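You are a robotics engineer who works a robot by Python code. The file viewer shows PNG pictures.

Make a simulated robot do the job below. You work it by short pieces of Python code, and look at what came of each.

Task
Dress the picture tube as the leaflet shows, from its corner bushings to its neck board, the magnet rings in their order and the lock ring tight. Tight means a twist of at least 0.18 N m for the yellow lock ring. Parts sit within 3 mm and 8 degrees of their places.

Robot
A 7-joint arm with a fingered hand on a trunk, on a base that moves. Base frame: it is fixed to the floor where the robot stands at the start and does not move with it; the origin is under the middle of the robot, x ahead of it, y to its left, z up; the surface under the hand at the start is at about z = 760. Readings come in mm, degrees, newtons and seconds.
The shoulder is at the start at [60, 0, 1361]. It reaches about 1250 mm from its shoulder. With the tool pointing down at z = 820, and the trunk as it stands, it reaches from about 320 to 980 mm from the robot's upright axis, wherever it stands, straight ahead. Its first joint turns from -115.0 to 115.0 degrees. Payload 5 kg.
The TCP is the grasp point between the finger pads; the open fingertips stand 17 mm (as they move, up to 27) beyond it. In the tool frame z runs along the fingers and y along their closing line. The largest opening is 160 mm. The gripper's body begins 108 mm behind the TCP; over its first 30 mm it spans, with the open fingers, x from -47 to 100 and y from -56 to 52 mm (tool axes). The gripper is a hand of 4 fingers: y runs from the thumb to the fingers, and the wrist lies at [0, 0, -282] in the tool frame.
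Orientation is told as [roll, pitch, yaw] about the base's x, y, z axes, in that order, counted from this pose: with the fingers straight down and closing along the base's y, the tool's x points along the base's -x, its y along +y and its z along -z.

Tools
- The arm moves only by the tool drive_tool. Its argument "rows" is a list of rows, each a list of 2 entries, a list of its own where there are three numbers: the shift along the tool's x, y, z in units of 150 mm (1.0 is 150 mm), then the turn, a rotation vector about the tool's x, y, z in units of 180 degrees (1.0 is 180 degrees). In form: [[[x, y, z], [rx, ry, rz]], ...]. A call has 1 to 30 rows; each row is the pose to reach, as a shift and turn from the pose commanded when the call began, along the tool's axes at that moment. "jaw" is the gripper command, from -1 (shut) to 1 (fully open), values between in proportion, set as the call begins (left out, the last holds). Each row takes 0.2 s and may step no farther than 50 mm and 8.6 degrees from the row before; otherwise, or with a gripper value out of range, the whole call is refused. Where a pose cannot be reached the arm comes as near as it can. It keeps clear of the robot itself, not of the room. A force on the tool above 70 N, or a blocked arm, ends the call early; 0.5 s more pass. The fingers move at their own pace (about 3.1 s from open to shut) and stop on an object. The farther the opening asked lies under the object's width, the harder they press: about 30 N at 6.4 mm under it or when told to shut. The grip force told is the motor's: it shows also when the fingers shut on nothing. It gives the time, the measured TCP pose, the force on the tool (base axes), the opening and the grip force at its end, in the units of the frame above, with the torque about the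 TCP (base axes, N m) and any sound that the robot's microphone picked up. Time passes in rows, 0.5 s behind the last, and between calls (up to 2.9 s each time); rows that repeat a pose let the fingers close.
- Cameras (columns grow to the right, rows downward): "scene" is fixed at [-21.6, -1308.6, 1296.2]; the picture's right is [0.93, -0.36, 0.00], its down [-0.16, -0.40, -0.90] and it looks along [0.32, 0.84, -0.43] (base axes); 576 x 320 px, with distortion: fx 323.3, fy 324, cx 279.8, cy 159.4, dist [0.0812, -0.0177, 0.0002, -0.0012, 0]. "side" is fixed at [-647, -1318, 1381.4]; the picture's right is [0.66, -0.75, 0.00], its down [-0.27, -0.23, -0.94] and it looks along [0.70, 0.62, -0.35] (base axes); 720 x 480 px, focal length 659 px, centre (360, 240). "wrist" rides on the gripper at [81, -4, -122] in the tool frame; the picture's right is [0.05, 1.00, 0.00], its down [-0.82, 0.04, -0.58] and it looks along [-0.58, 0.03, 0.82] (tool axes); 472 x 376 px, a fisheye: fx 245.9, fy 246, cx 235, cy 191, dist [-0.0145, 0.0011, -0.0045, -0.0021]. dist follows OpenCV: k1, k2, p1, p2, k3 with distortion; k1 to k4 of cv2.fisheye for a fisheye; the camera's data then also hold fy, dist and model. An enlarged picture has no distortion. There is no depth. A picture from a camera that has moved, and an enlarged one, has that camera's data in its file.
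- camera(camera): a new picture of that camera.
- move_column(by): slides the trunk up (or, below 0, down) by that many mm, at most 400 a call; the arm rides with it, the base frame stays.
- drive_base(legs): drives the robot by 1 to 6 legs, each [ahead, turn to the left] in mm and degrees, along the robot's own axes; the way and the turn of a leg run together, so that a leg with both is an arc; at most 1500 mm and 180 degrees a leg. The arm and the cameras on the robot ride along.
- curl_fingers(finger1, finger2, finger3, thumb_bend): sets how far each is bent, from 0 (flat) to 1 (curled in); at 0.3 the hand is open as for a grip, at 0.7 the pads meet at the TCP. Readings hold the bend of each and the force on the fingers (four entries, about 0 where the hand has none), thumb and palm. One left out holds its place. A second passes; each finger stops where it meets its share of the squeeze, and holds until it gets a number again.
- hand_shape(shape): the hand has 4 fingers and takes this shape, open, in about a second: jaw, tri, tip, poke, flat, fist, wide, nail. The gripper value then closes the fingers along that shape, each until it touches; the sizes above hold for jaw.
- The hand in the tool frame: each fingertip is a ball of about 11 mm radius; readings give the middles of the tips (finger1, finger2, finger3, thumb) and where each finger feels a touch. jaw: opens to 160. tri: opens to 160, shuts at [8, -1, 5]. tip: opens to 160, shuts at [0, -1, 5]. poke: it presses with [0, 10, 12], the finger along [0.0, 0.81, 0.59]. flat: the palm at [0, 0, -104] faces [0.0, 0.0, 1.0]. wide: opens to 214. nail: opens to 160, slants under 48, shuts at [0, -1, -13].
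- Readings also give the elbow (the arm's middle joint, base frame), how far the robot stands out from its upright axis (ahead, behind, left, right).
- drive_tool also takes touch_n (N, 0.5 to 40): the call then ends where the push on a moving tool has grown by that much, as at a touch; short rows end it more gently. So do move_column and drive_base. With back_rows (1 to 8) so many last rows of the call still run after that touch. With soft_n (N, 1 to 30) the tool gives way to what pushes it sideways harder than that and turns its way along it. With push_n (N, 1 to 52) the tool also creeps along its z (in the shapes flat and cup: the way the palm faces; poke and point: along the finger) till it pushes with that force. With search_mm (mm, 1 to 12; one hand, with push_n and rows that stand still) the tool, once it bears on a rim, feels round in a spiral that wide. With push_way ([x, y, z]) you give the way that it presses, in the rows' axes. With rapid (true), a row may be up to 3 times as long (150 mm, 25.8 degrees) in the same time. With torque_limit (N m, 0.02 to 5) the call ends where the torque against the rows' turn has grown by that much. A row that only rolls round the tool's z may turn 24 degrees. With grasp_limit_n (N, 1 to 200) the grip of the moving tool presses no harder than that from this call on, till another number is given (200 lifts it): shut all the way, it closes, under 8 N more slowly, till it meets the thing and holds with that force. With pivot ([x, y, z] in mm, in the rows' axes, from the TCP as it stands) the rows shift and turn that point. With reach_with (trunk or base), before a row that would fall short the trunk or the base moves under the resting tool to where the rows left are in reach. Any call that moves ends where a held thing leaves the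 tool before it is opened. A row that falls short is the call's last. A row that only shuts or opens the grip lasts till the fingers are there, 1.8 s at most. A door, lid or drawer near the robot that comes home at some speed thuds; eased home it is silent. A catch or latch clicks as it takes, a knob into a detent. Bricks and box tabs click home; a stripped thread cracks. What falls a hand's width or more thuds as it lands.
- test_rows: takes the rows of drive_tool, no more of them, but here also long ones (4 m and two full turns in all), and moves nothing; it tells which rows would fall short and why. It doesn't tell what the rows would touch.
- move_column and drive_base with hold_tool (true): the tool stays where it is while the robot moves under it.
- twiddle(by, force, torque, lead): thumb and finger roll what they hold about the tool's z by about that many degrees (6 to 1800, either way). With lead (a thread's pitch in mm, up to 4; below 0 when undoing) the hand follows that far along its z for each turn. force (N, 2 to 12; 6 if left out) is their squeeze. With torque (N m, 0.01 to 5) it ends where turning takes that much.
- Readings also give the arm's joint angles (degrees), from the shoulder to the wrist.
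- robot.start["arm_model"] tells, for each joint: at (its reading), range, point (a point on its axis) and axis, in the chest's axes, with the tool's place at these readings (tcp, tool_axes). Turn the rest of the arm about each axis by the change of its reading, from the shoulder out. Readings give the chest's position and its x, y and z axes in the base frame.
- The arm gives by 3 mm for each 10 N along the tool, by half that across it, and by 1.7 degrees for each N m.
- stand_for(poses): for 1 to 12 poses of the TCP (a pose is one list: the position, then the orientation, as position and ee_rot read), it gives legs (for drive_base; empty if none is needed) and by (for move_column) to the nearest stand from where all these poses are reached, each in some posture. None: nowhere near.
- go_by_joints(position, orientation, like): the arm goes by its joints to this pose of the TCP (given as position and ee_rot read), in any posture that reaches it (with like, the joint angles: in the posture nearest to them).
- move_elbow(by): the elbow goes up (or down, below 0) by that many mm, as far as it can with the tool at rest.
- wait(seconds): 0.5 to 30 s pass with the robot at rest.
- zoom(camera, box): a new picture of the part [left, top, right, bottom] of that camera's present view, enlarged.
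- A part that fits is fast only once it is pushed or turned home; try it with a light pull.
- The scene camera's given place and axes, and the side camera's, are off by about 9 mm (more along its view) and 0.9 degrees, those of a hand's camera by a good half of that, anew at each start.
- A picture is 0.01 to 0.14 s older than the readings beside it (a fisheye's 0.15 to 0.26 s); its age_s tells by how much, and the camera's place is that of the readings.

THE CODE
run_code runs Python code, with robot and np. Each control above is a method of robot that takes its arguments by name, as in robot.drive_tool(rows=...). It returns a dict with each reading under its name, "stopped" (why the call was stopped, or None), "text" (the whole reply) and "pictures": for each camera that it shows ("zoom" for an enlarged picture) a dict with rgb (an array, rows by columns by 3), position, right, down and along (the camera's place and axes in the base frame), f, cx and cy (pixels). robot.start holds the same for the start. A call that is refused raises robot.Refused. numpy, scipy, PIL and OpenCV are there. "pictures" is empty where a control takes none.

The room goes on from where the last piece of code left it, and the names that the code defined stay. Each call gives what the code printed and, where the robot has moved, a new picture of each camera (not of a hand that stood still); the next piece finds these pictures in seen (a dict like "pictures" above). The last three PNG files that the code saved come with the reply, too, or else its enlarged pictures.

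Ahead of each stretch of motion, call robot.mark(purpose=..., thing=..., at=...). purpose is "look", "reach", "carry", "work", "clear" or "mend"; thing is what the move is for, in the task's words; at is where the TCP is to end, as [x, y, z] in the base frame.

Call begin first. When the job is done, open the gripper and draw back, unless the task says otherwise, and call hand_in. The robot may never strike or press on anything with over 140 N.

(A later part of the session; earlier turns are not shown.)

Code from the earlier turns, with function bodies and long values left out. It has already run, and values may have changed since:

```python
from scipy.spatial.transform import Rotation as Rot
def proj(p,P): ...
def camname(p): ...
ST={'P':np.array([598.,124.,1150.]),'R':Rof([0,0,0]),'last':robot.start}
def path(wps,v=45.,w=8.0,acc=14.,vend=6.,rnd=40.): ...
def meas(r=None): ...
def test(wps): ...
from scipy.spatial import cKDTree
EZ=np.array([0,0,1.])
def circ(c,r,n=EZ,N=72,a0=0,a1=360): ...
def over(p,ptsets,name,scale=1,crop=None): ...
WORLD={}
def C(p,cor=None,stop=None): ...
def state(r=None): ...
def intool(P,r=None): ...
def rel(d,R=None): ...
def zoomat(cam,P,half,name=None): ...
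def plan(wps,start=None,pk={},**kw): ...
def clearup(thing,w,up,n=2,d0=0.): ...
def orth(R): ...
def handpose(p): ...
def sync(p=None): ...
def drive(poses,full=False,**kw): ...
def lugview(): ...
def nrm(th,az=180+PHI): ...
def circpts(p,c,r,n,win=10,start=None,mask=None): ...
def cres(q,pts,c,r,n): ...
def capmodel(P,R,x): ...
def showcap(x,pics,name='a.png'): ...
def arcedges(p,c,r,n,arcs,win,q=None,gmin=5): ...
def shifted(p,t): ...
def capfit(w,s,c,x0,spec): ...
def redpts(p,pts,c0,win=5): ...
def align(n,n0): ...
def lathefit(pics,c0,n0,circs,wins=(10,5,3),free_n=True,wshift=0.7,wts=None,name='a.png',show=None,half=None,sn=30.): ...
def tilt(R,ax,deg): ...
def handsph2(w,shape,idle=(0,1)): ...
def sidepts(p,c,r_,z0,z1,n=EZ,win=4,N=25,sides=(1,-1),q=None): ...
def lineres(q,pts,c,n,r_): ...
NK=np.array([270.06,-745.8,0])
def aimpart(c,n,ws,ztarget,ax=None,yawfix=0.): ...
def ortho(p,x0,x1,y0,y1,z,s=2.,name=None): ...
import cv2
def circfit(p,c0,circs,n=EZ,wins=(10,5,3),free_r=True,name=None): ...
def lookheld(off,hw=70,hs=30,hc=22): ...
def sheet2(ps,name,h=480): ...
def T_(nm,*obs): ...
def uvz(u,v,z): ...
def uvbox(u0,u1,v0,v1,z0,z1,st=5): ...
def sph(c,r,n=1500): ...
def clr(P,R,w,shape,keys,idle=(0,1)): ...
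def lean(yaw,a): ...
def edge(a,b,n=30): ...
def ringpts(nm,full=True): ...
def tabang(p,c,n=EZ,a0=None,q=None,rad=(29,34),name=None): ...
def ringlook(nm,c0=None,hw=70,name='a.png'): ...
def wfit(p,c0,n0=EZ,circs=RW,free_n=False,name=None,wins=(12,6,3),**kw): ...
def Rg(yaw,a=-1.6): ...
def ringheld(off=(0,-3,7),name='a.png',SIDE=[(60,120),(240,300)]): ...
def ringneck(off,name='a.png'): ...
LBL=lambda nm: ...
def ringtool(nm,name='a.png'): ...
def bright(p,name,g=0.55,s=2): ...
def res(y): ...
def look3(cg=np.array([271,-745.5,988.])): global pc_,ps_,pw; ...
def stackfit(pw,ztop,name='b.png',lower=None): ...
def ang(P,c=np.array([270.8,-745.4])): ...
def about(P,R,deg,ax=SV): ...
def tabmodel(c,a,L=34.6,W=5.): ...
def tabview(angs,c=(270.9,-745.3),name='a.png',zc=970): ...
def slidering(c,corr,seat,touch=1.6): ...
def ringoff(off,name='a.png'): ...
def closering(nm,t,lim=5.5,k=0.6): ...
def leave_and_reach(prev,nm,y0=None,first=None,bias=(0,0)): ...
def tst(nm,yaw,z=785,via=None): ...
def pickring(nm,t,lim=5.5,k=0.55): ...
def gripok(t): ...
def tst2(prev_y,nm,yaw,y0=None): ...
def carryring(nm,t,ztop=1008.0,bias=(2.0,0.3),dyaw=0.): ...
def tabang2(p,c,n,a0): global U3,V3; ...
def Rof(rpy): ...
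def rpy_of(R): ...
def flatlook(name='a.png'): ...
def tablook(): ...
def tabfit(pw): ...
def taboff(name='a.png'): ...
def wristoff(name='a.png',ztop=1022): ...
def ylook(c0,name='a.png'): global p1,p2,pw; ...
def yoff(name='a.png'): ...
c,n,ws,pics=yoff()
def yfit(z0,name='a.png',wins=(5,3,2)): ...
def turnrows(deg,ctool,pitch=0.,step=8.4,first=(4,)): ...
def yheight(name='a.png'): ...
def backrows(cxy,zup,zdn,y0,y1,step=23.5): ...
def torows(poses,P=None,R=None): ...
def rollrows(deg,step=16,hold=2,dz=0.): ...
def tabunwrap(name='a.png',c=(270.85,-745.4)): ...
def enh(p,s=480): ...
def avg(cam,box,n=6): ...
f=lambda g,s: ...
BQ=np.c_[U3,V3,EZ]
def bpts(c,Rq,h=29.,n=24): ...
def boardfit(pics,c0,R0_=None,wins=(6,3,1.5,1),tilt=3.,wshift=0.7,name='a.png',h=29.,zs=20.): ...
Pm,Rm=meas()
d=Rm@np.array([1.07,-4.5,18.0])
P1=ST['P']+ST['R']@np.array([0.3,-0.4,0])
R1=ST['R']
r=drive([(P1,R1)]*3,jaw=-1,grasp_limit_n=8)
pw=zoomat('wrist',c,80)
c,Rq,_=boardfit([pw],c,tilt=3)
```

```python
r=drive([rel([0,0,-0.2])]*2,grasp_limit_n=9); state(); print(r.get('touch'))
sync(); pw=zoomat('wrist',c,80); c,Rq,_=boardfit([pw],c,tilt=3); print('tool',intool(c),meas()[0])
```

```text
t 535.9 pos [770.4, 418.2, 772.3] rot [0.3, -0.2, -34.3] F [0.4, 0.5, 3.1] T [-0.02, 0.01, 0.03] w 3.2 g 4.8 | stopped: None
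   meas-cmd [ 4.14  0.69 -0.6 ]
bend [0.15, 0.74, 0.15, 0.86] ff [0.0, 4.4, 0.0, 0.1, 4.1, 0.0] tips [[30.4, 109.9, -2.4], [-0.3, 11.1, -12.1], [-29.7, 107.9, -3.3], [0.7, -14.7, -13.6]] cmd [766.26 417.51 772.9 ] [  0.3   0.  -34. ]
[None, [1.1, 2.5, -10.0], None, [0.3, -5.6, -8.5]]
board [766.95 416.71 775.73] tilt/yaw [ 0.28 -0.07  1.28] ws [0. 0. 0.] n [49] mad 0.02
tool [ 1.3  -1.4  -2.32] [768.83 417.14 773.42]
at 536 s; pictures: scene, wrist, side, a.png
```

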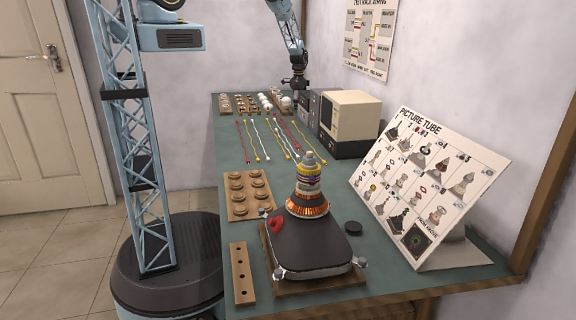

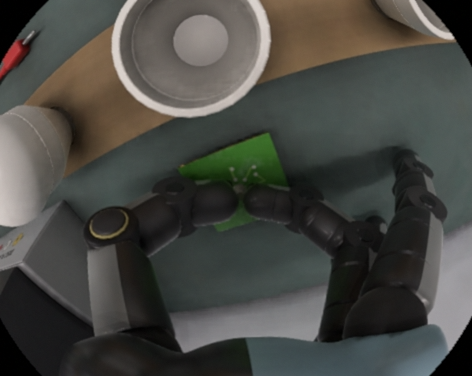

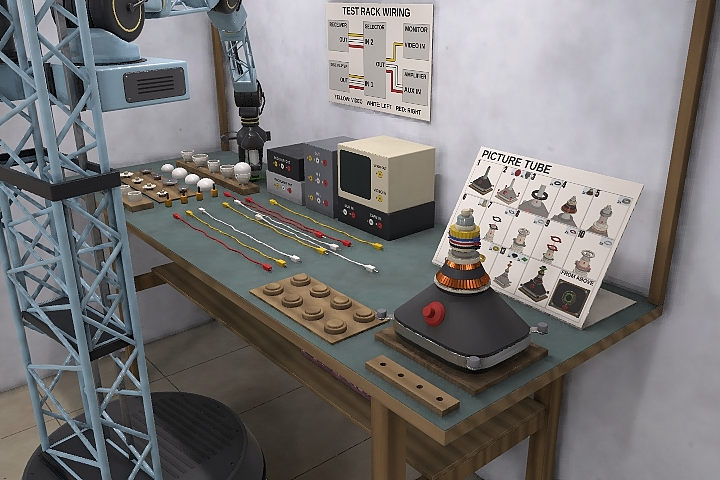

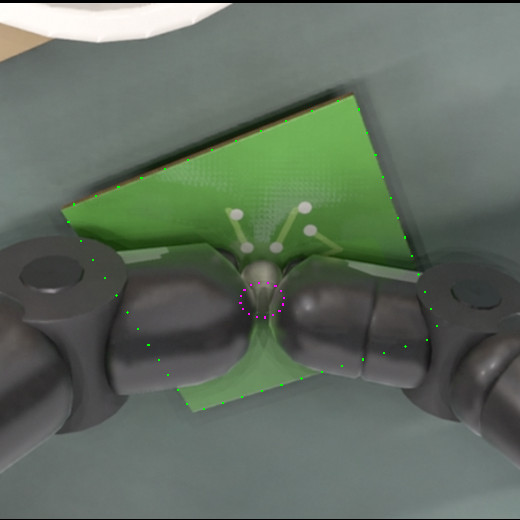

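```python
robot.mark(purpose='carry',thing='neck board',at=[271,-746,1028])
r=drive([rel([0,0,z]) for z in (2,5,8,9,9)]); state(); print(r.get('touch'))
sync(); pw=zoomat('wrist',c+[0,0,8],80); c,Rq,_=boardfit([pw],c+[0,0,7],tilt=5); print('tool',intool(c),meas()[0])
```

```text
t 537.4 pos [770.1, 417.7, 780.5] rot [0.3, -0.2, -34.3] F [-0.4, 0.1, 0.7] T [0.04, 0.0, 0.01] w 0.6 g 9.0 | stopped: None
   meas-cmd [ 3.84  0.19 -1.4 ]
bend [0.24, 0.75, 0.24, 0.86] ff [0.0, 7.0, 0.1, 0.1, 7.0, 0.0] tips [[29.4, 97.4, 3.3], [-0.2, 10.1, -11.6], [-30.6, 97.3, 3.1], [0.2, -13.7, -13.5]] cmd [766.26 417.51 781.9 ] [  0.3   0.  -34. ]
[None, [1.3, 2.5, -2.6], None, [1.1, -4.9, -3.1]]
board [766.79 416.64 779.8 ] tilt/yaw [ 0.55 -0.05  1.72] ws [0. 0. 0.] n [40] mad 0.03
tool [ 1.63 -1.69  1.51] [769.08 417.11 781.32]
at 537 s; pictures: scene, wrist, side, a.png
```

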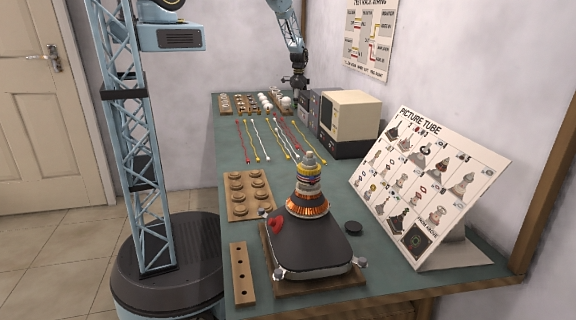

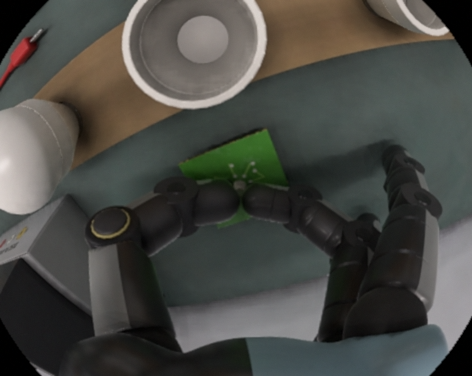

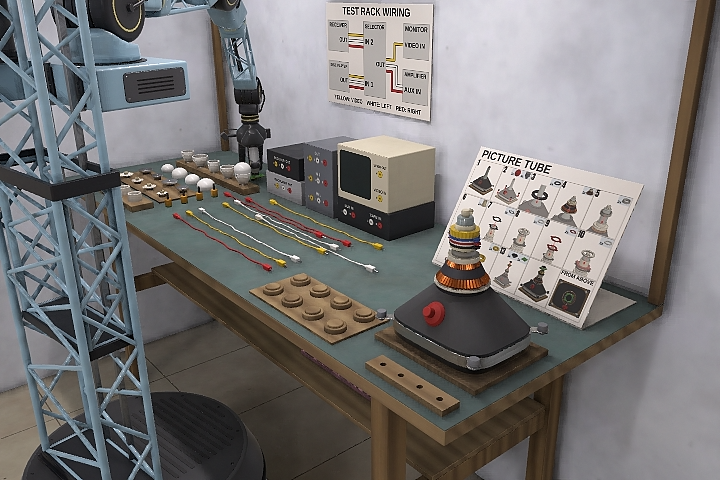

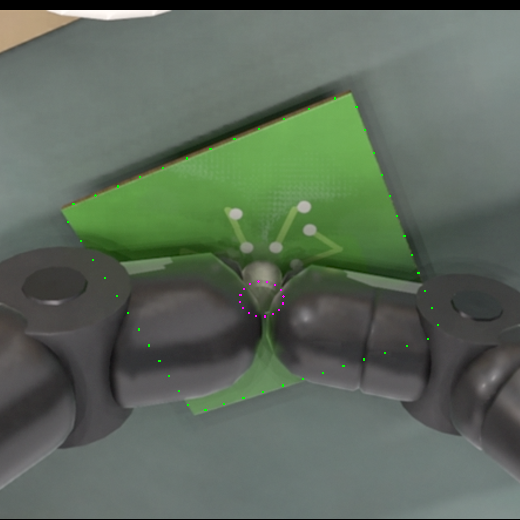

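```python
def btool(n=3,c0=None):
    global c,Rq
    out=[]
    for i in range(n):
        sync(); Pm,Rm=meas(); cg=Pm+Rm@np.array(c0 if c0 is not None else [1.6,-1.7,1.5]); pw=zoomat('wrist',cg,80); c,Rq,_=boardfit([pw],cg,Rq,tilt=8,name='a.png' if i==0 else None); out.append(intool(c))
    print('tool',np.mean(out,0),np.std(out,0)); return np.mean(out,0)
b0=btool(2)
r=drive([rel([0,0,z]) for z in np.arange(1,9)*1.5]); state(); print(r.get('touch'))
b1=btool(2)
```

```text
board [766.84 416.61 779.89] tilt/yaw [ 0.69 -0.64  1.73] ws [0. 0. 0.] n [44] mad 0.03
board [766.85 416.61 779.86] tilt/yaw [ 0.68 -0.57  1.76] ws [0. 0. 0.] n [40] mad 0.02
tool [ 1.57 -1.68  1.43] [0.01 0.   0.02]
t 539.4 pos [769.1, 418.8, 792.8] rot [0.3, -0.2, -34.2] F [-0.3, 0.0, -0.3] T [0.02, 0.01, 0.02] w 0.0 g 8.7 | stopped: None
   meas-cmd [ 2.84  1.29 -1.1 ]
bend [0.27, 0.74, 0.27, 0.86] ff [0.0, 7.2, 0.1, 0.0, 7.2, 0.0] tips [[30.1, 95.7, 4.6], [-0.2, 10.1, -11.6], [-30.2, 94.9, 4.0], [0.2, -13.7, -13.5]] cmd [766.26 417.51 793.9 ] [  0.3   0.  -34. ]
[None, [2.2, 2.6, -2.6], None, [0.9, -5.8, -2.8]]
board [767.71 416.56 792.55] tilt/yaw [ 0.84 -0.93  1.79] ws [0. 0. 0.] n [47] mad 0.03
board [767.73 416.56 792.5 ] tilt/yaw [ 0.93 -0.87  1.83] ws [0. 0. 0.] n [44] mad 0.02
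tool [ 1.58 -1.42  1.7 ] [0.01 0.   0.03]
at 539 s; pictures: scene, wrist, side, a.png
```

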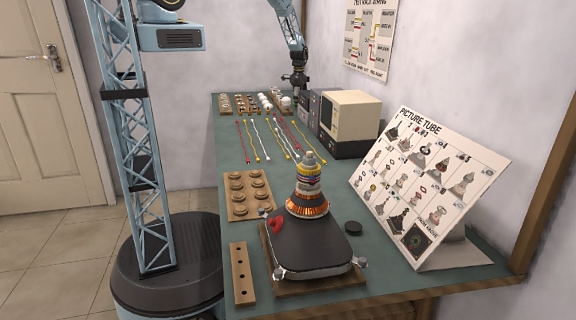

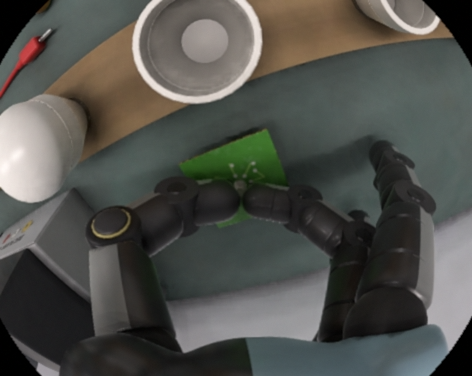

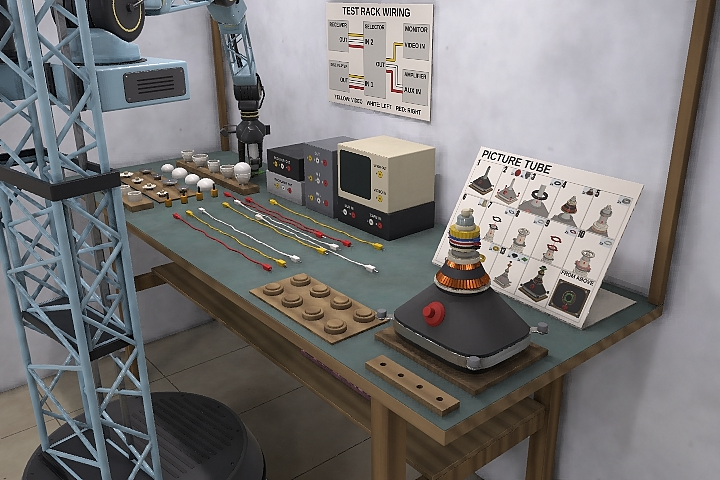

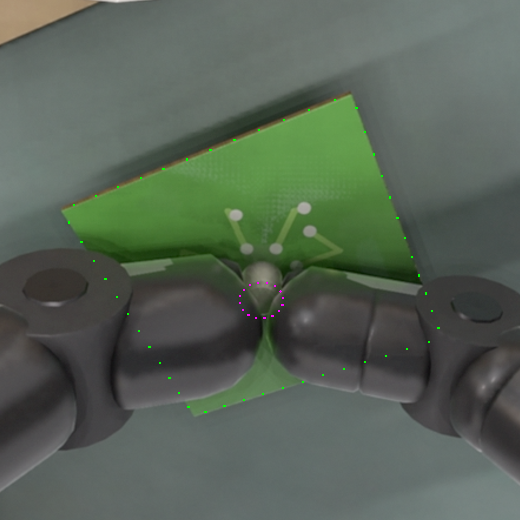

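```python
WORLD.pop('board',None)
Rn=Rg(-35.8,-0.3); off=np.array([1.0,-1.45,2.8]); Pn=np.r_[NK[:2]+[1.2,-1.8],0]-Rn@off; Pn[2]=1056
wps=[(ST['P']+[0,-3,55],ST['R']),(uvz(272,1150,945),ST['R']),(uvz(215,930,1015),Rn),(uvz(110,480,1050),Rn),(Pn+[14,45,12],Rn),(Pn,Rn)]
pk=dict(v=49.8,acc=17,vend=8,rnd=50)
ps=plan(wps,pk=pk,w=1,lim=45)
dense=path(wps,**{**pk,'v':10}); BP=np.vstack([bpts(np.array([0,0,-3.]),BQ)[0]*[1.1,1.1,1],circ([0,0,-17],22)])
for k_,pts in WORLD.items():
    if k_=='table': continue
    T=cKDTree(pts); d=min(T.query(p+BP)[0].min() for p,_ in dense)
    if d<50: print(k_,round(d,1),end='; ')
print(); print([(p.round().tolist()) for p,_ in ps[:7]+ps[-5:]])
print(test(ps[-30:]))
```

```text
31 rows {'neck': (28.8, 110, [0.0, 12.0, -12.0]), 'selector': (44.4, 42, [-30.0, 95.0, 4.0]), 'bulb': (28.4, 0, [5.0, -62.0, -58.0]), 'sockets': (32.2, 0, [5.0, -38.0, -22.0])}
neck 14.0; stack 40.6; selector 48.6; bulb 41.4; sockets 27.1; sleeve 37.5; yellow 45.0; 
[[766.0, 417.0, 810.0], [765.0, 413.0, 843.0], [752.0, 390.0, 883.0], [737.0, 363.0, 919.0], [720.0, 328.0, 947.0], [701.0, 287.0, 964.0], [683.0, 245.0, 979.0], [315.0, -635.0, 1065.0], [296.0, -680.0, 1067.0], [282.0, -718.0, 1064.0], [275.0, -740.0, 1058.0], [273.0, -747.0, 1056.0]]
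every row is in reach
fingertips at the last pose, as now bent (base frame): [[305.0, -652.0, 1051.0], [279.0, -738.0, 1067.0], [354.0, -687.0, 1052.0], [265.0, -758.0, 1069.0]]
at 539 s; pictures: scene, wrist, side
```

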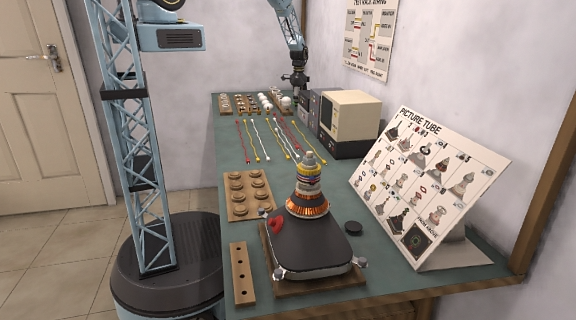

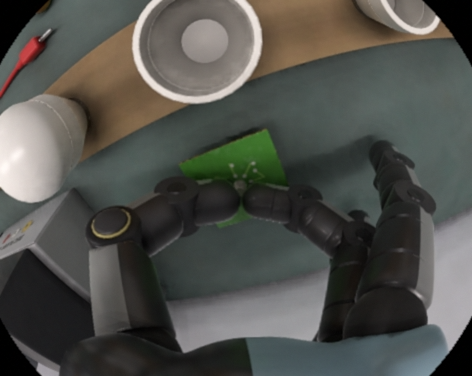

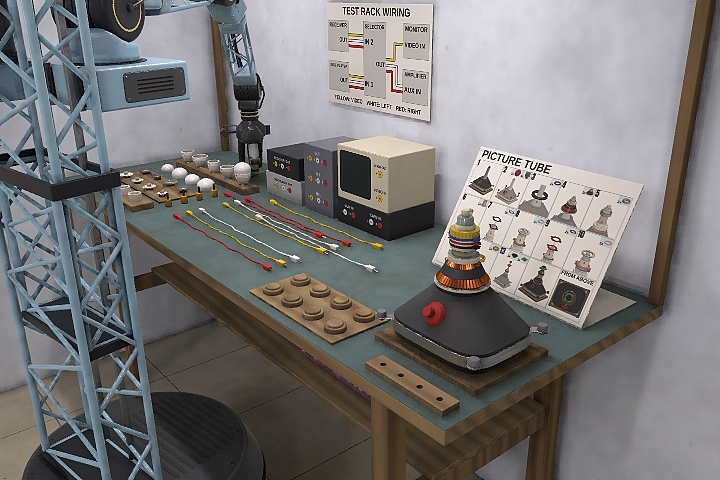

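```python
pk=dict(v=49.9,acc=22,vend=9,rnd=50)
ps=plan(wps,pk=pk,w=1,lim=25); t=test(ps) if len(ps)<=30 else 'long'; print(t)
def blook(name='a.png'):
    global c,Rq,pics
    cg,pics=lookheld(off,hw=80,hs=30,hc=24); Pm,Rm=meas()
    cw,Rw,_=boardfit([pics[2]],cg,BQ,tilt=8,name=None); print('   tool',intool(cw))
    c,Rq,ws=boardfit(pics,cw,Rw,tilt=8,wshift=2.5,name=name)
    cf,Rf,_=boardfit(pics[:2],c,Rq,tilt=3,wins=(2,1),name=None)
    print('   off top',c[:2]-NK[:2],'socket',(c-14*Rq[:,2])[:2]-NK[:2],'fixed only',cf[:2]-NK[:2]); return c,Rq
if t.startswith('every'):
    r=drive(ps); state(); print(r.get('touch'),r['joint angles'])
    blook()
```

```text
30 rows {}
every row is in reach
fingertips at the last pose, as now bent (base frame): [[305.0, -652.0, 1051.0], [279.0, -738.0, 1067.0], [354.0, -687.0, 1052.0], [265.0, -758.0, 1069.0]]
t 545.8 pos [273.7, -748.3, 1054.9] rot [0.2, -0.2, -35.7] F [1.3, -0.1, -0.6] T [-0.02, 0.02, 0.02] w 0.0 g 9.1 | stopped: None
   meas-cmd [ 0.79 -1.28 -1.1 ]
bend [0.27, 0.74, 0.27, 0.86] ff [0.0, 6.9, 0.1, 0.0, 6.9, 0.0] tips [[30.1, 95.7, 4.6], [-0.2, 10.1, -11.6], [-30.2, 94.9, 4.0], [0.2, -13.7, -13.5]] cmd [ 272.91 -747.02 1056.  ] [  0.3  -0.  -35.8]
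[None, [1.4, 3.1, -2.7], None, [-0.4, -5.0, -1.6]] [88.9, 54.0, 23.6, 82.7, -25.2, 48.7, -111.4]
board [ 270.88 -747.48 1051.54] tilt/yaw [0.81 0.04 3.7 ] ws [0. 0. 0.] n [39] mad 0.05
   tool [ 0.85 -1.18  2.49]
board [ 271.48 -748.94 1052.4 ] tilt/yaw [ 0.49 -0.64  3.58] ws [ 0.63 -1.46  0.42] n [35, 49, 37] mad 0.07
board [ 271.15 -749.23 1052.58] tilt/yaw [ 0.47 -0.72  3.67] ws [0. 0. 0.] n [35, 40] mad 0.07
   off top [ 1.42 -3.14] socket [ 1.57 -3.02] fixed only [ 1.09 -3.43]
at 546 s; pictures: scene, wrist, side, a.png
```

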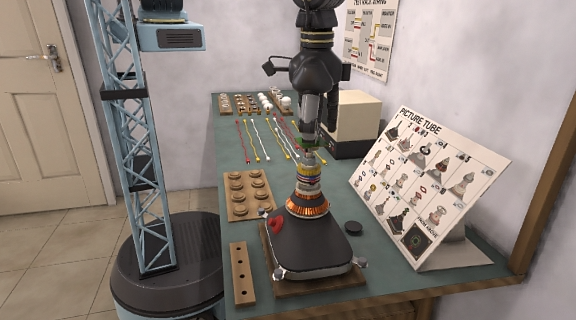

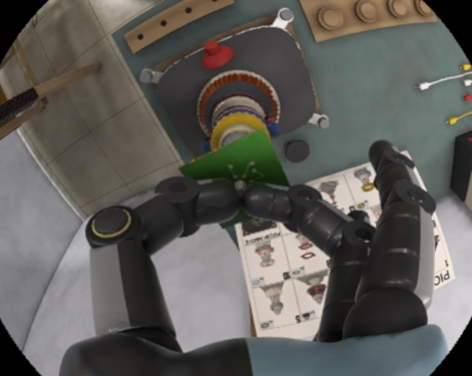

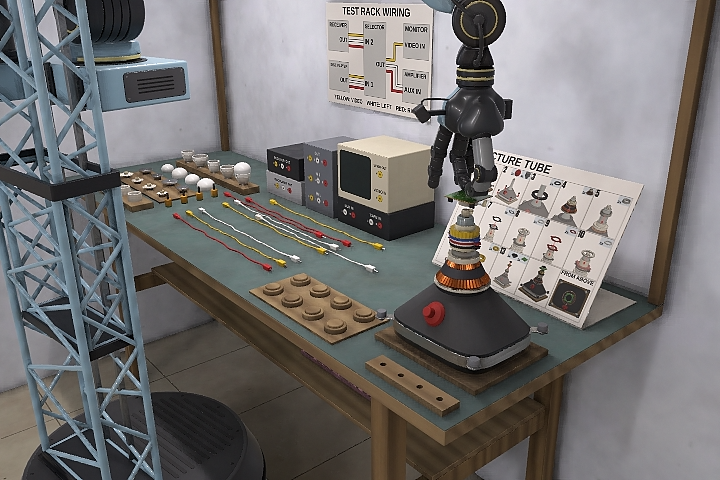

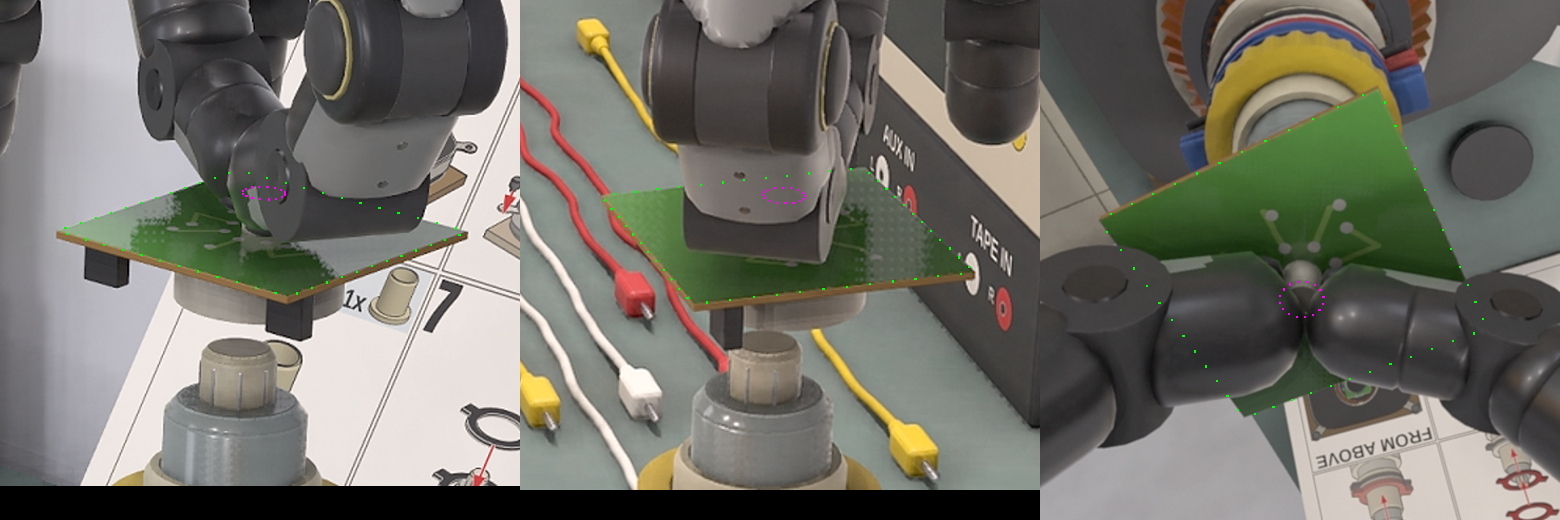

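```python
pz=[zoomat('side',np.r_[NK[:2],1032],20),zoomat('scene',np.r_[NK[:2],1032],16)]
def sil(p,z,r0,c0,win=2.5,side=(0,1)):
    q=C(p); P0=np.r_[c0[:2],z]; d=P0-np.array(q['position']); d[2]=0; d/=np.linalg.norm(d); e=np.array([d[1],-d[0],0])
    g=cv2.GaussianBlur(p['rgb'].astype(np.float32),(0,0),1.0); out=[]
    for sg in (-1,1):
        s=sg*r0+np.arange(-win,win,0.02); v=0
        for dz in (-1,-0.5,0,0.5,1):
            uv=proj(q,P0+EZ*dz+np.outer(s,e)).astype(np.float32); v=v+cv2.remap(g,uv[None,:,0],uv[None,:,1],cv2.INTER_CUBIC)[0]
        gr=np.linalg.norm(cv2.GaussianBlur(np.gradient(v,axis=0),(1,0),0,sigmaY=6),axis=1); out.append(s[8:-8][gr[8:-8].argmax()])
    return np.array(out),e
for p in pz:
    for z,r0 in ((1021,7.6),(1008,14.4),(998,18)):
        o,e=sil(p,z,r0,NK,1.5); print(camname(p),z,o,'mid',o.mean().round(2),e[:2])
E=[circ(np.r_[NK[:2],1027.4],6.2,N=24),circ(np.r_[NK[:2],1016],7.5,N=24),circ(c-14*Rq[:,2],18,Rq[:,2]),circ(np.r_[NK[:2],1013.3],14.4)]
sheet2([{'rgb':np.array(over(p,E,None,600/p['rgb'].shape[0]))[:,s:s+800]} for p,s in zip(pz,(50,140))],'a.png',600)
```

```text
side 1021 [-7.7   7.96] mid 0.13 [ 0.52 -0.85]
side 1008 [-14.28  14.54] mid 0.13 [ 0.52 -0.85]
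side 998 [-17.84  18.18] mid 0.17 [ 0.52 -0.85]
scene 1021 [-8.78  7.34] mid -0.72 [ 0.89 -0.45]
scene 1008 [-14.    14.72] mid 0.36 [ 0.89 -0.45]
scene 998 [-17.36  18.56] mid 0.6 [ 0.89 -0.45]
at 546 s; pictures: a.png
```

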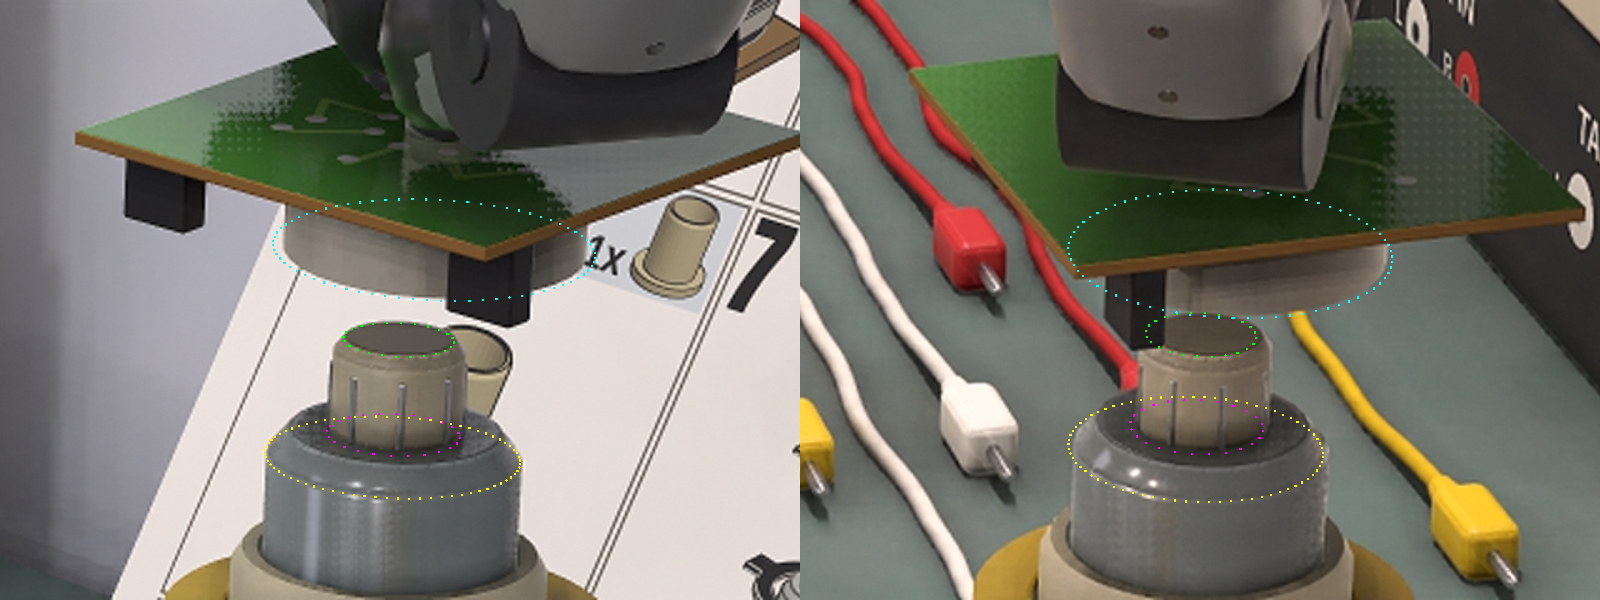

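```python
NS=NK[:2]+[0.3,0]
off=np.array([0.5,-1.2,3.0])
Q=Rot.from_rotvec(np.radians([-0.35,0.45,-3.6])).as_matrix(); R1=Q@ST['R']
cc=ST['P']+ST['R']@np.array([0.5,-1.2,16]); P1=cc-R1@np.array([0.5,-1.2,16])+[-0.3,1.7,0]
Rh=Rot.from_rotvec(0.6*np.radians([-0.35,0.45,-3.6])).as_matrix()@ST['R']
r=drive([(0.4*ST['P']+0.6*P1+[0,0,-3.5],Rh),(P1+[0,0,-7],R1),(P1+[0,0,-8],R1)]); state(); print(r.get('touch'))
blook()
```

```text
t 546.8 pos [273.4, -744.4, 1046.4] rot [-0.4, 0.2, -39.2] F [1.2, -0.8, 0.1] T [0.0, -0.01, -0.01] w 0.0 g 9.1 | stopped: None
   meas-cmd [ 0.62  0.89 -1.59]
bend [0.27, 0.74, 0.27, 0.86] ff [0.0, 6.9, 0.0, 0.0, 6.9, 0.1] tips [[30.1, 95.7, 4.6], [-0.2, 10.1, -11.6], [-30.2, 94.9, 4.0], [0.2, -13.7, -13.5]] cmd [ 272.78 -745.29 1047.99] [ -0.25   0.14 -39.4 ]
[None, [1.1, 2.7, -3.1], None, [0.5, -4.6, -2.5]]
board [ 271.63 -745.12 1045.92] tilt/yaw [ 0.11  0.08 -0.13] ws [0. 0. 0.] n [39] mad 0.03
   tool [ 0.91 -1.19  2.09]
board [ 271.76 -745.3  1045.49] tilt/yaw [ 0.14  0.01 -0.08] ws [-0.03 -0.11 -0.14] n [35, 40, 39] mad 0.06
board [ 271.77 -745.35 1045.5 ] tilt/yaw [ 0.11 -0.04 -0.16] ws [0. 0. 0.] n [35, 39] mad 0.06
   off top [1.7 0.5] socket [1.69 0.54] fixed only [1.71 0.45]
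at 547 s; pictures: scene, wrist, side, a.png
```

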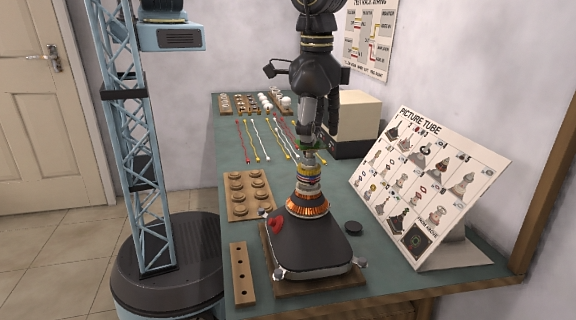

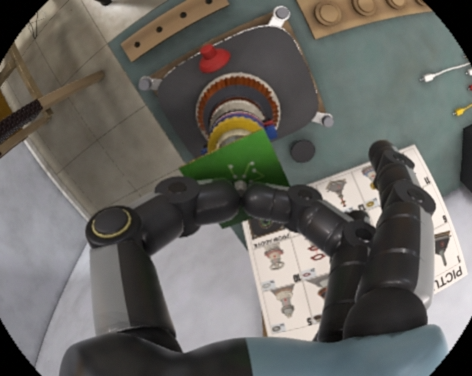

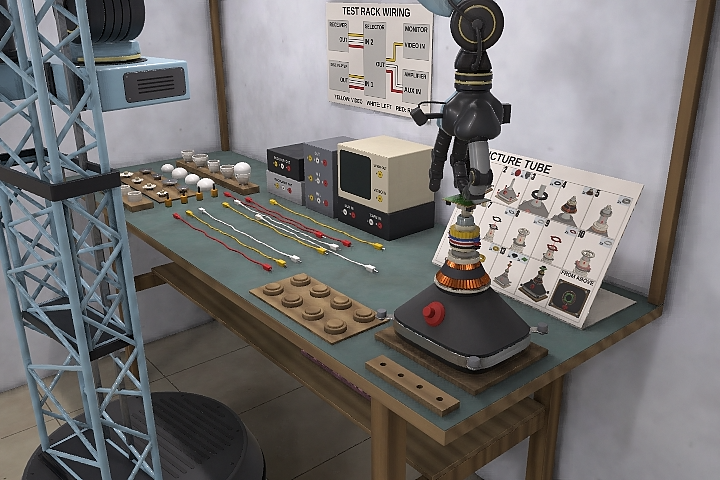

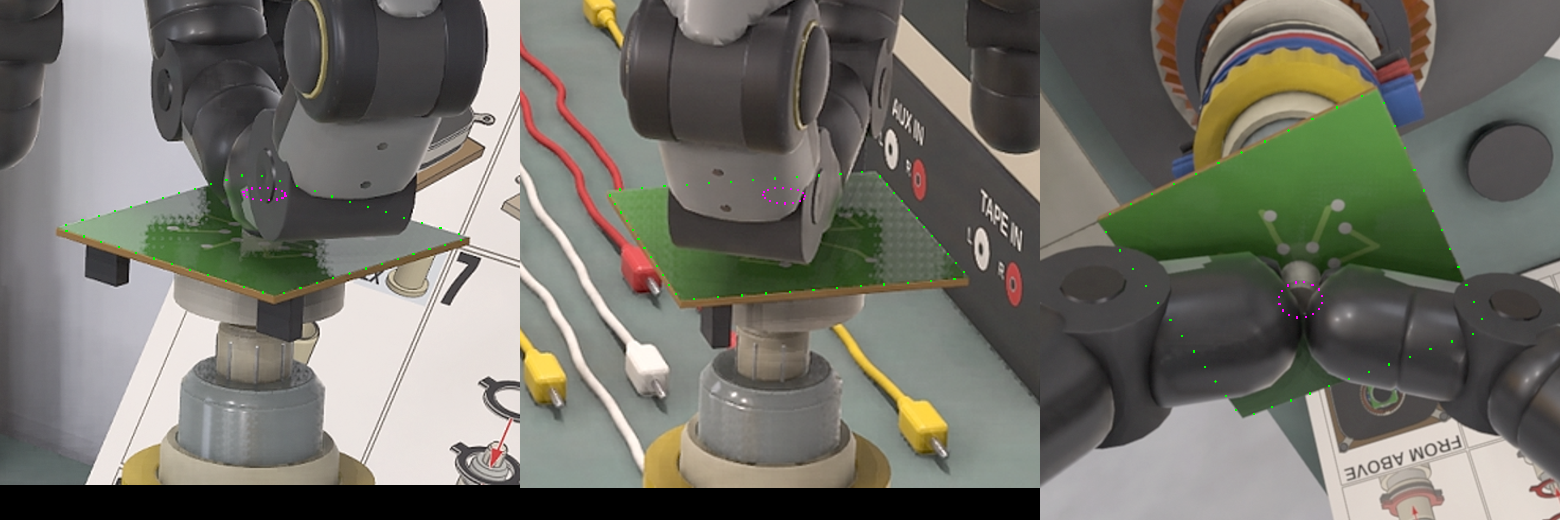

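```python
P1=ST['P']+[-1.2,-0.55,0]; R1=ST['R']
r=drive([(P1+[0,0,-d_],R1) for d_ in (1.2,2.8,4.2,5.6,7,9,11,13,15,16.5)],touch_n=3); state(); print(r.get('touch'))
blook()
```

```text
t 548.8 pos [271.4, -746.4, 1038.9] rot [-0.4, 0.2, -39.2] F [-0.4, 1.3, 0.2] T [-0.01, -0.03, 0.0] w 0.0 g 9.1 | stopped: stopped in row 7: the force on the tool changed by as much as was asked; the commanded pose now lies on the row's line, as far along as the tool got
   meas-cmd [-0.18 -0.56  0.  ]
bend [0.27, 0.75, 0.27, 0.85] ff [0.0, 7.4, 0.0, 0.0, 6.4, 0.0] tips [[30.1, 95.7, 4.6], [-0.2, 10.1, -11.6], [-30.2, 94.9, 4.0], [0.2, -13.7, -13.5]] cmd [ 271.58 -745.84 1038.9 ] [ -0.25   0.14 -39.4 ]
[None, [1.5, 2.9, -2.1], None, [0.2, -4.6, -2.6]]
board [ 270.65 -745.84 1036.29] tilt/yaw [ 2.88  0.56 -0.14] ws [0. 0. 0.] n [43] mad 0.04
   tool [ 0.4  -1.01  4.62]
board [ 270.16 -746.5  1038.08] tilt/yaw [ 4.04 -2.45  0.5 ] ws [-0.25 -0.96 -0.31] n [41, 54, 40] mad 0.04
board [ 270.14 -746.5  1038.08] tilt/yaw [ 4.05 -2.38  0.62] ws [0. 0. 0.] n [42, 54] mad 0.05
   off top [ 0.1 -0.7] socket [0.7  0.29] fixed only [ 0.08 -0.7 ]
at 549 s; pictures: scene, wrist, side, a.png
```

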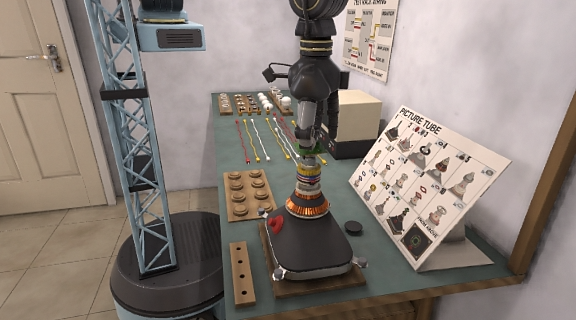

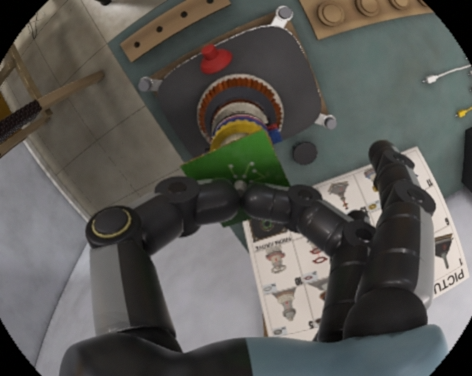

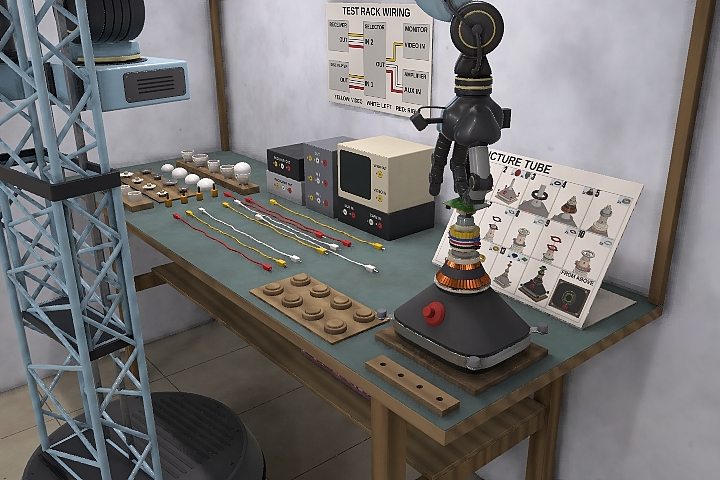

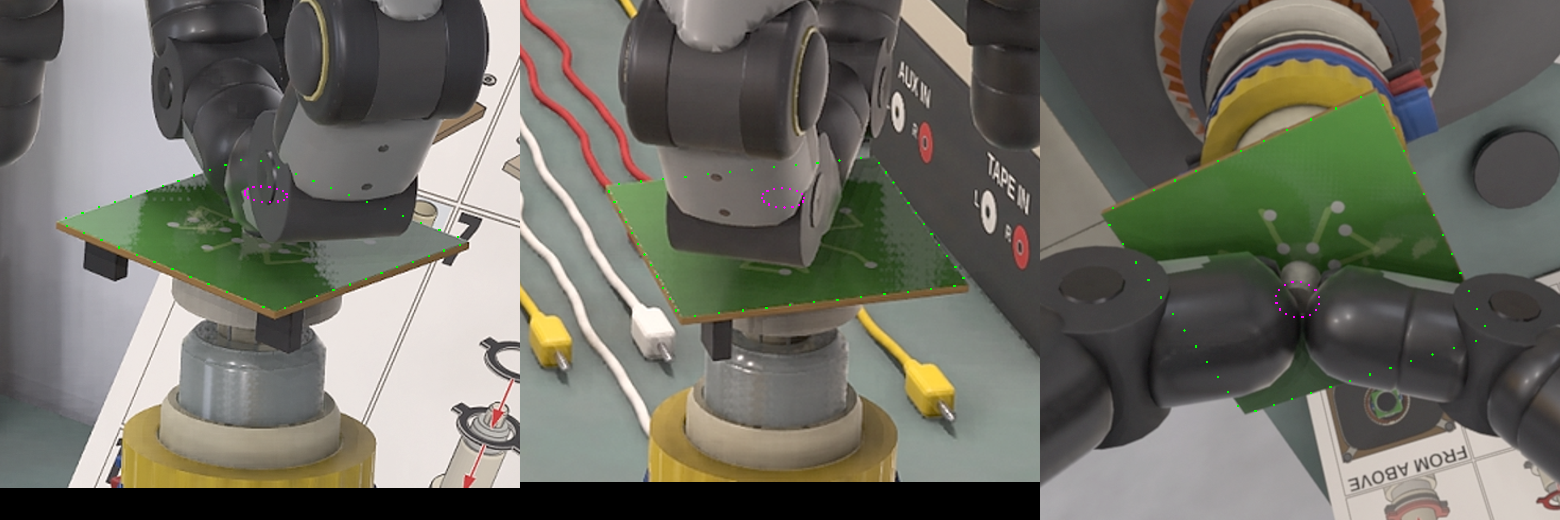

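```python
P1=ST['P']+[0.45,1.1,0]; R1=ST['R']
r=drive([(P1+[0,0,-d_],R1) for d_ in (0.2,1.2,2.6,4.2,5.8,7.4,9,10.5)],touch_n=6); state(); print(r.get('touch'))
off=np.array([0.5,-1.2,1.0]); blook()
```

```text
t 550.4 pos [272.1, -746.2, 1037.8] rot [-0.4, 0.2, -39.2] F [0.4, 0.1, 0.5] T [0.07, 0.0, 0.01] w 0.0 g 9.0 | stopped: stopped in row 6: the force on the tool changed by as much as was asked; the commanded pose now lies on the row's line, as far along as the tool got
   meas-cmd [ 0.07 -1.46  0.  ]
bend [0.27, 0.74, 0.27, 0.86] ff [0.1, 7.2, 0.1, 0.1, 6.9, 0.0] tips [[30.1, 95.7, 4.6], [-0.4, 10.0, -11.1], [-30.2, 94.9, 4.0], [0.2, -13.7, -13.5]] cmd [ 272.03 -744.74 1037.8 ] [ -0.25   0.14 -39.4 ]
[None, [0.8, 3.3, -3.2], None, [0.1, -4.1, -2.0]]
board [ 268.96 -743.99 1042.56] tilt/yaw [-1.27 -8.7   1.55] ws [0. 0. 0.] n [39] mad 0.05
   tool [ 1.82 -1.   -4.13]
board [ 271.23 -744.68 1035.8 ] tilt/yaw [-2.37  1.79  0.62] ws [ 1.53  0.02 -0.37] n [36, 34, 40] mad 0.04
board [ 271.21 -744.7  1035.82] tilt/yaw [-2.33  1.79  0.82] ws [0. 0. 0.] n [36, 35] mad 0.05
   off top [1.17 1.12] socket [0.74 0.54] fixed only [1.15 1.1 ]
at 550 s; pictures: scene, wrist, side, a.png
```

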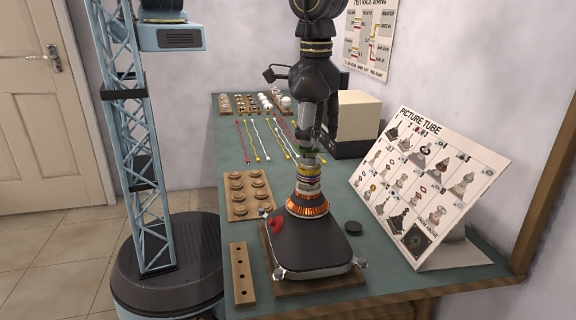

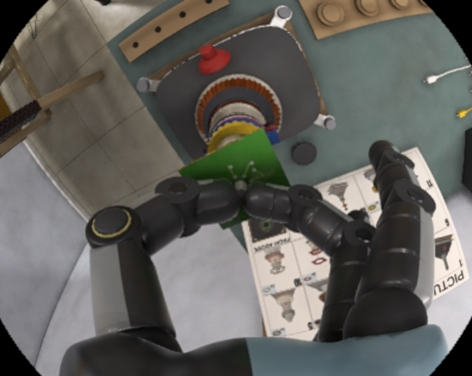

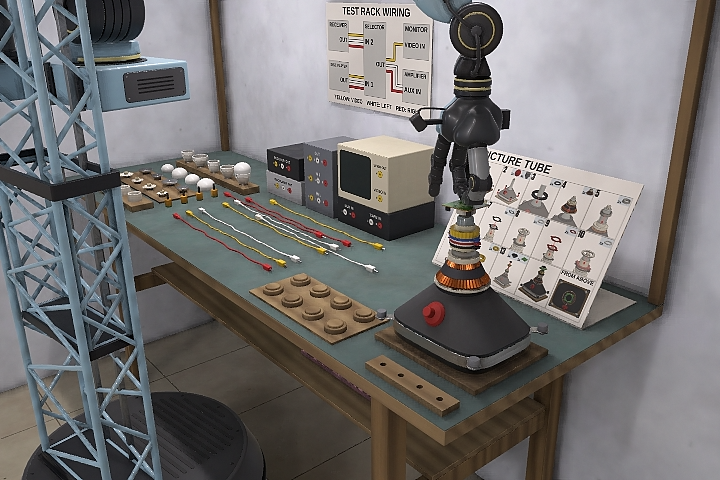

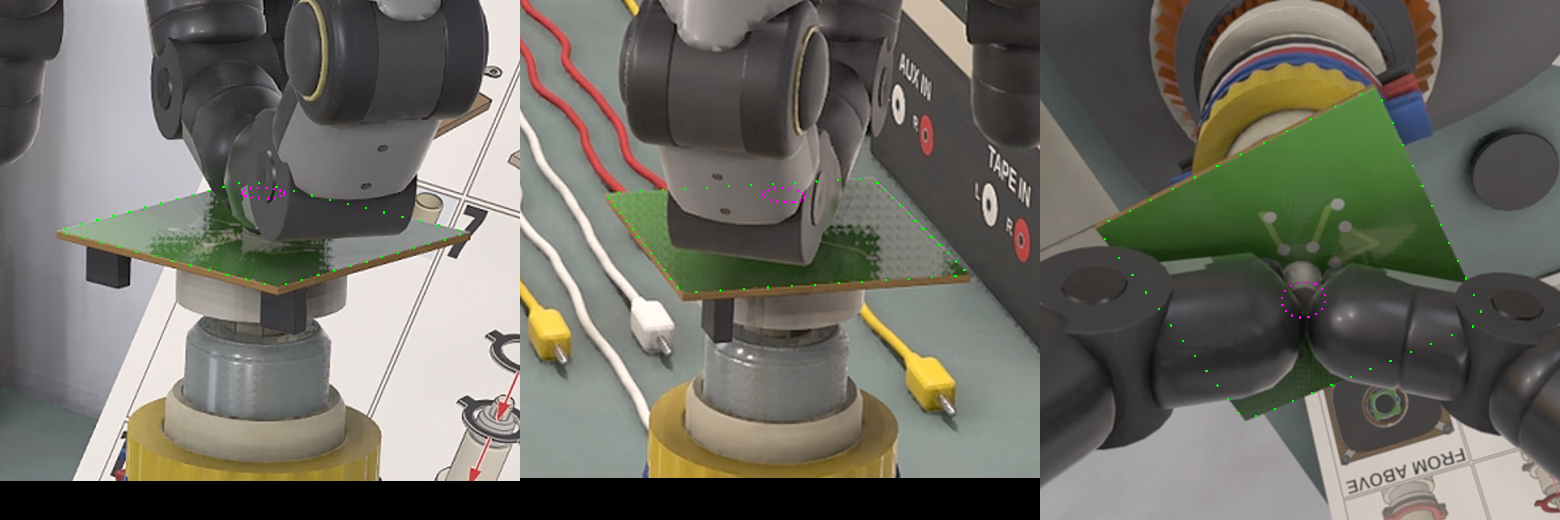

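```python
robot.mark(purpose='work',thing='neck board',at=[271.5,-746,1029])
P1=ST['P']+[-0.4,-0.5,0]; R1=ST['R']
r=drive([(P1+[0,0,-d_],R1) for d_ in (1.5,3.5,5.5,7.5,9.5,11.5,13.5,15.5,17.5,19.5)],touch_n=20,full=True)
off=np.array([0.5,-1.2,-0.5]); blook()
```

```text
time_s: 552.9
position: [272.4, -745.7, 1027.8]
ee_rot: [-0.7, 0.0, -39.3]
ft_force: [0.2, -1.2, 18.0]
torque: [0.01, 0.04, 0.03]
grip_width: 3.0
grip_force: 8.7
shape: nail
bend: [0.27, 0.74, 0.27, 0.88]
finger forces: [0.1, 13.5, 0.1, 0.1, 15.4, 0.0]
fingertips: [[30.1, 95.7, 4.6], [-0.3, 10.9, -12.3], [-30.2, 94.9, 4.0], [-0.2, -12.5, -16.4]]
touch: [-, [0.3, 3.1, -4.2], -, [1.4, -4.4, -4.0]]
joint angles: [87.4, 55.3, 21.4, 83.2, -25.3, 46.0, -107.4]
elbow: [95.8, -430.8, 1600.4]
joints allow a turn about the tool's z of: [330.0, -80.0]
trunk travel left (down, up): [-705.0, 285.0]
robot x, y, heading: [0.6, 0.9, -0.1]
stands out: [371.0, 310.0, 350.0, 820.0]
chest position: [0.4, 1.3, 1349.2]
chest axes: [[1.0, 0.0, 0.0003], [0.0, 1.0, -0.0006], [-0.0003, 0.0006, 1.0]]
heard: snap
   meas-cmd [ 0.77 -0.46  9.5 ]
board [ 270.13 -746.27 1030.46] tilt/yaw [-0.35 -0.03  2.05] ws [0. 0. 0.] n [37] mad 0.03
   tool [ 0.46 -0.35 -0.65]
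board [ 270.84 -745.37 1030.48] tilt/yaw [-0.12 -0.14  2.26] ws [0.66 0.82 0.09] n [34, 32, 37] mad 0.04
board [ 270.81 -745.44 1030.61] tilt/yaw [-0.22 -0.35  2.18] ws [0. 0. 0.] n [33, 31] mad 0.04
   off top [0.78 0.43] socket [0.82 0.4 ] fixed only [0.75 0.36]
at 553 s; pictures: scene, wrist, side, a.png
```

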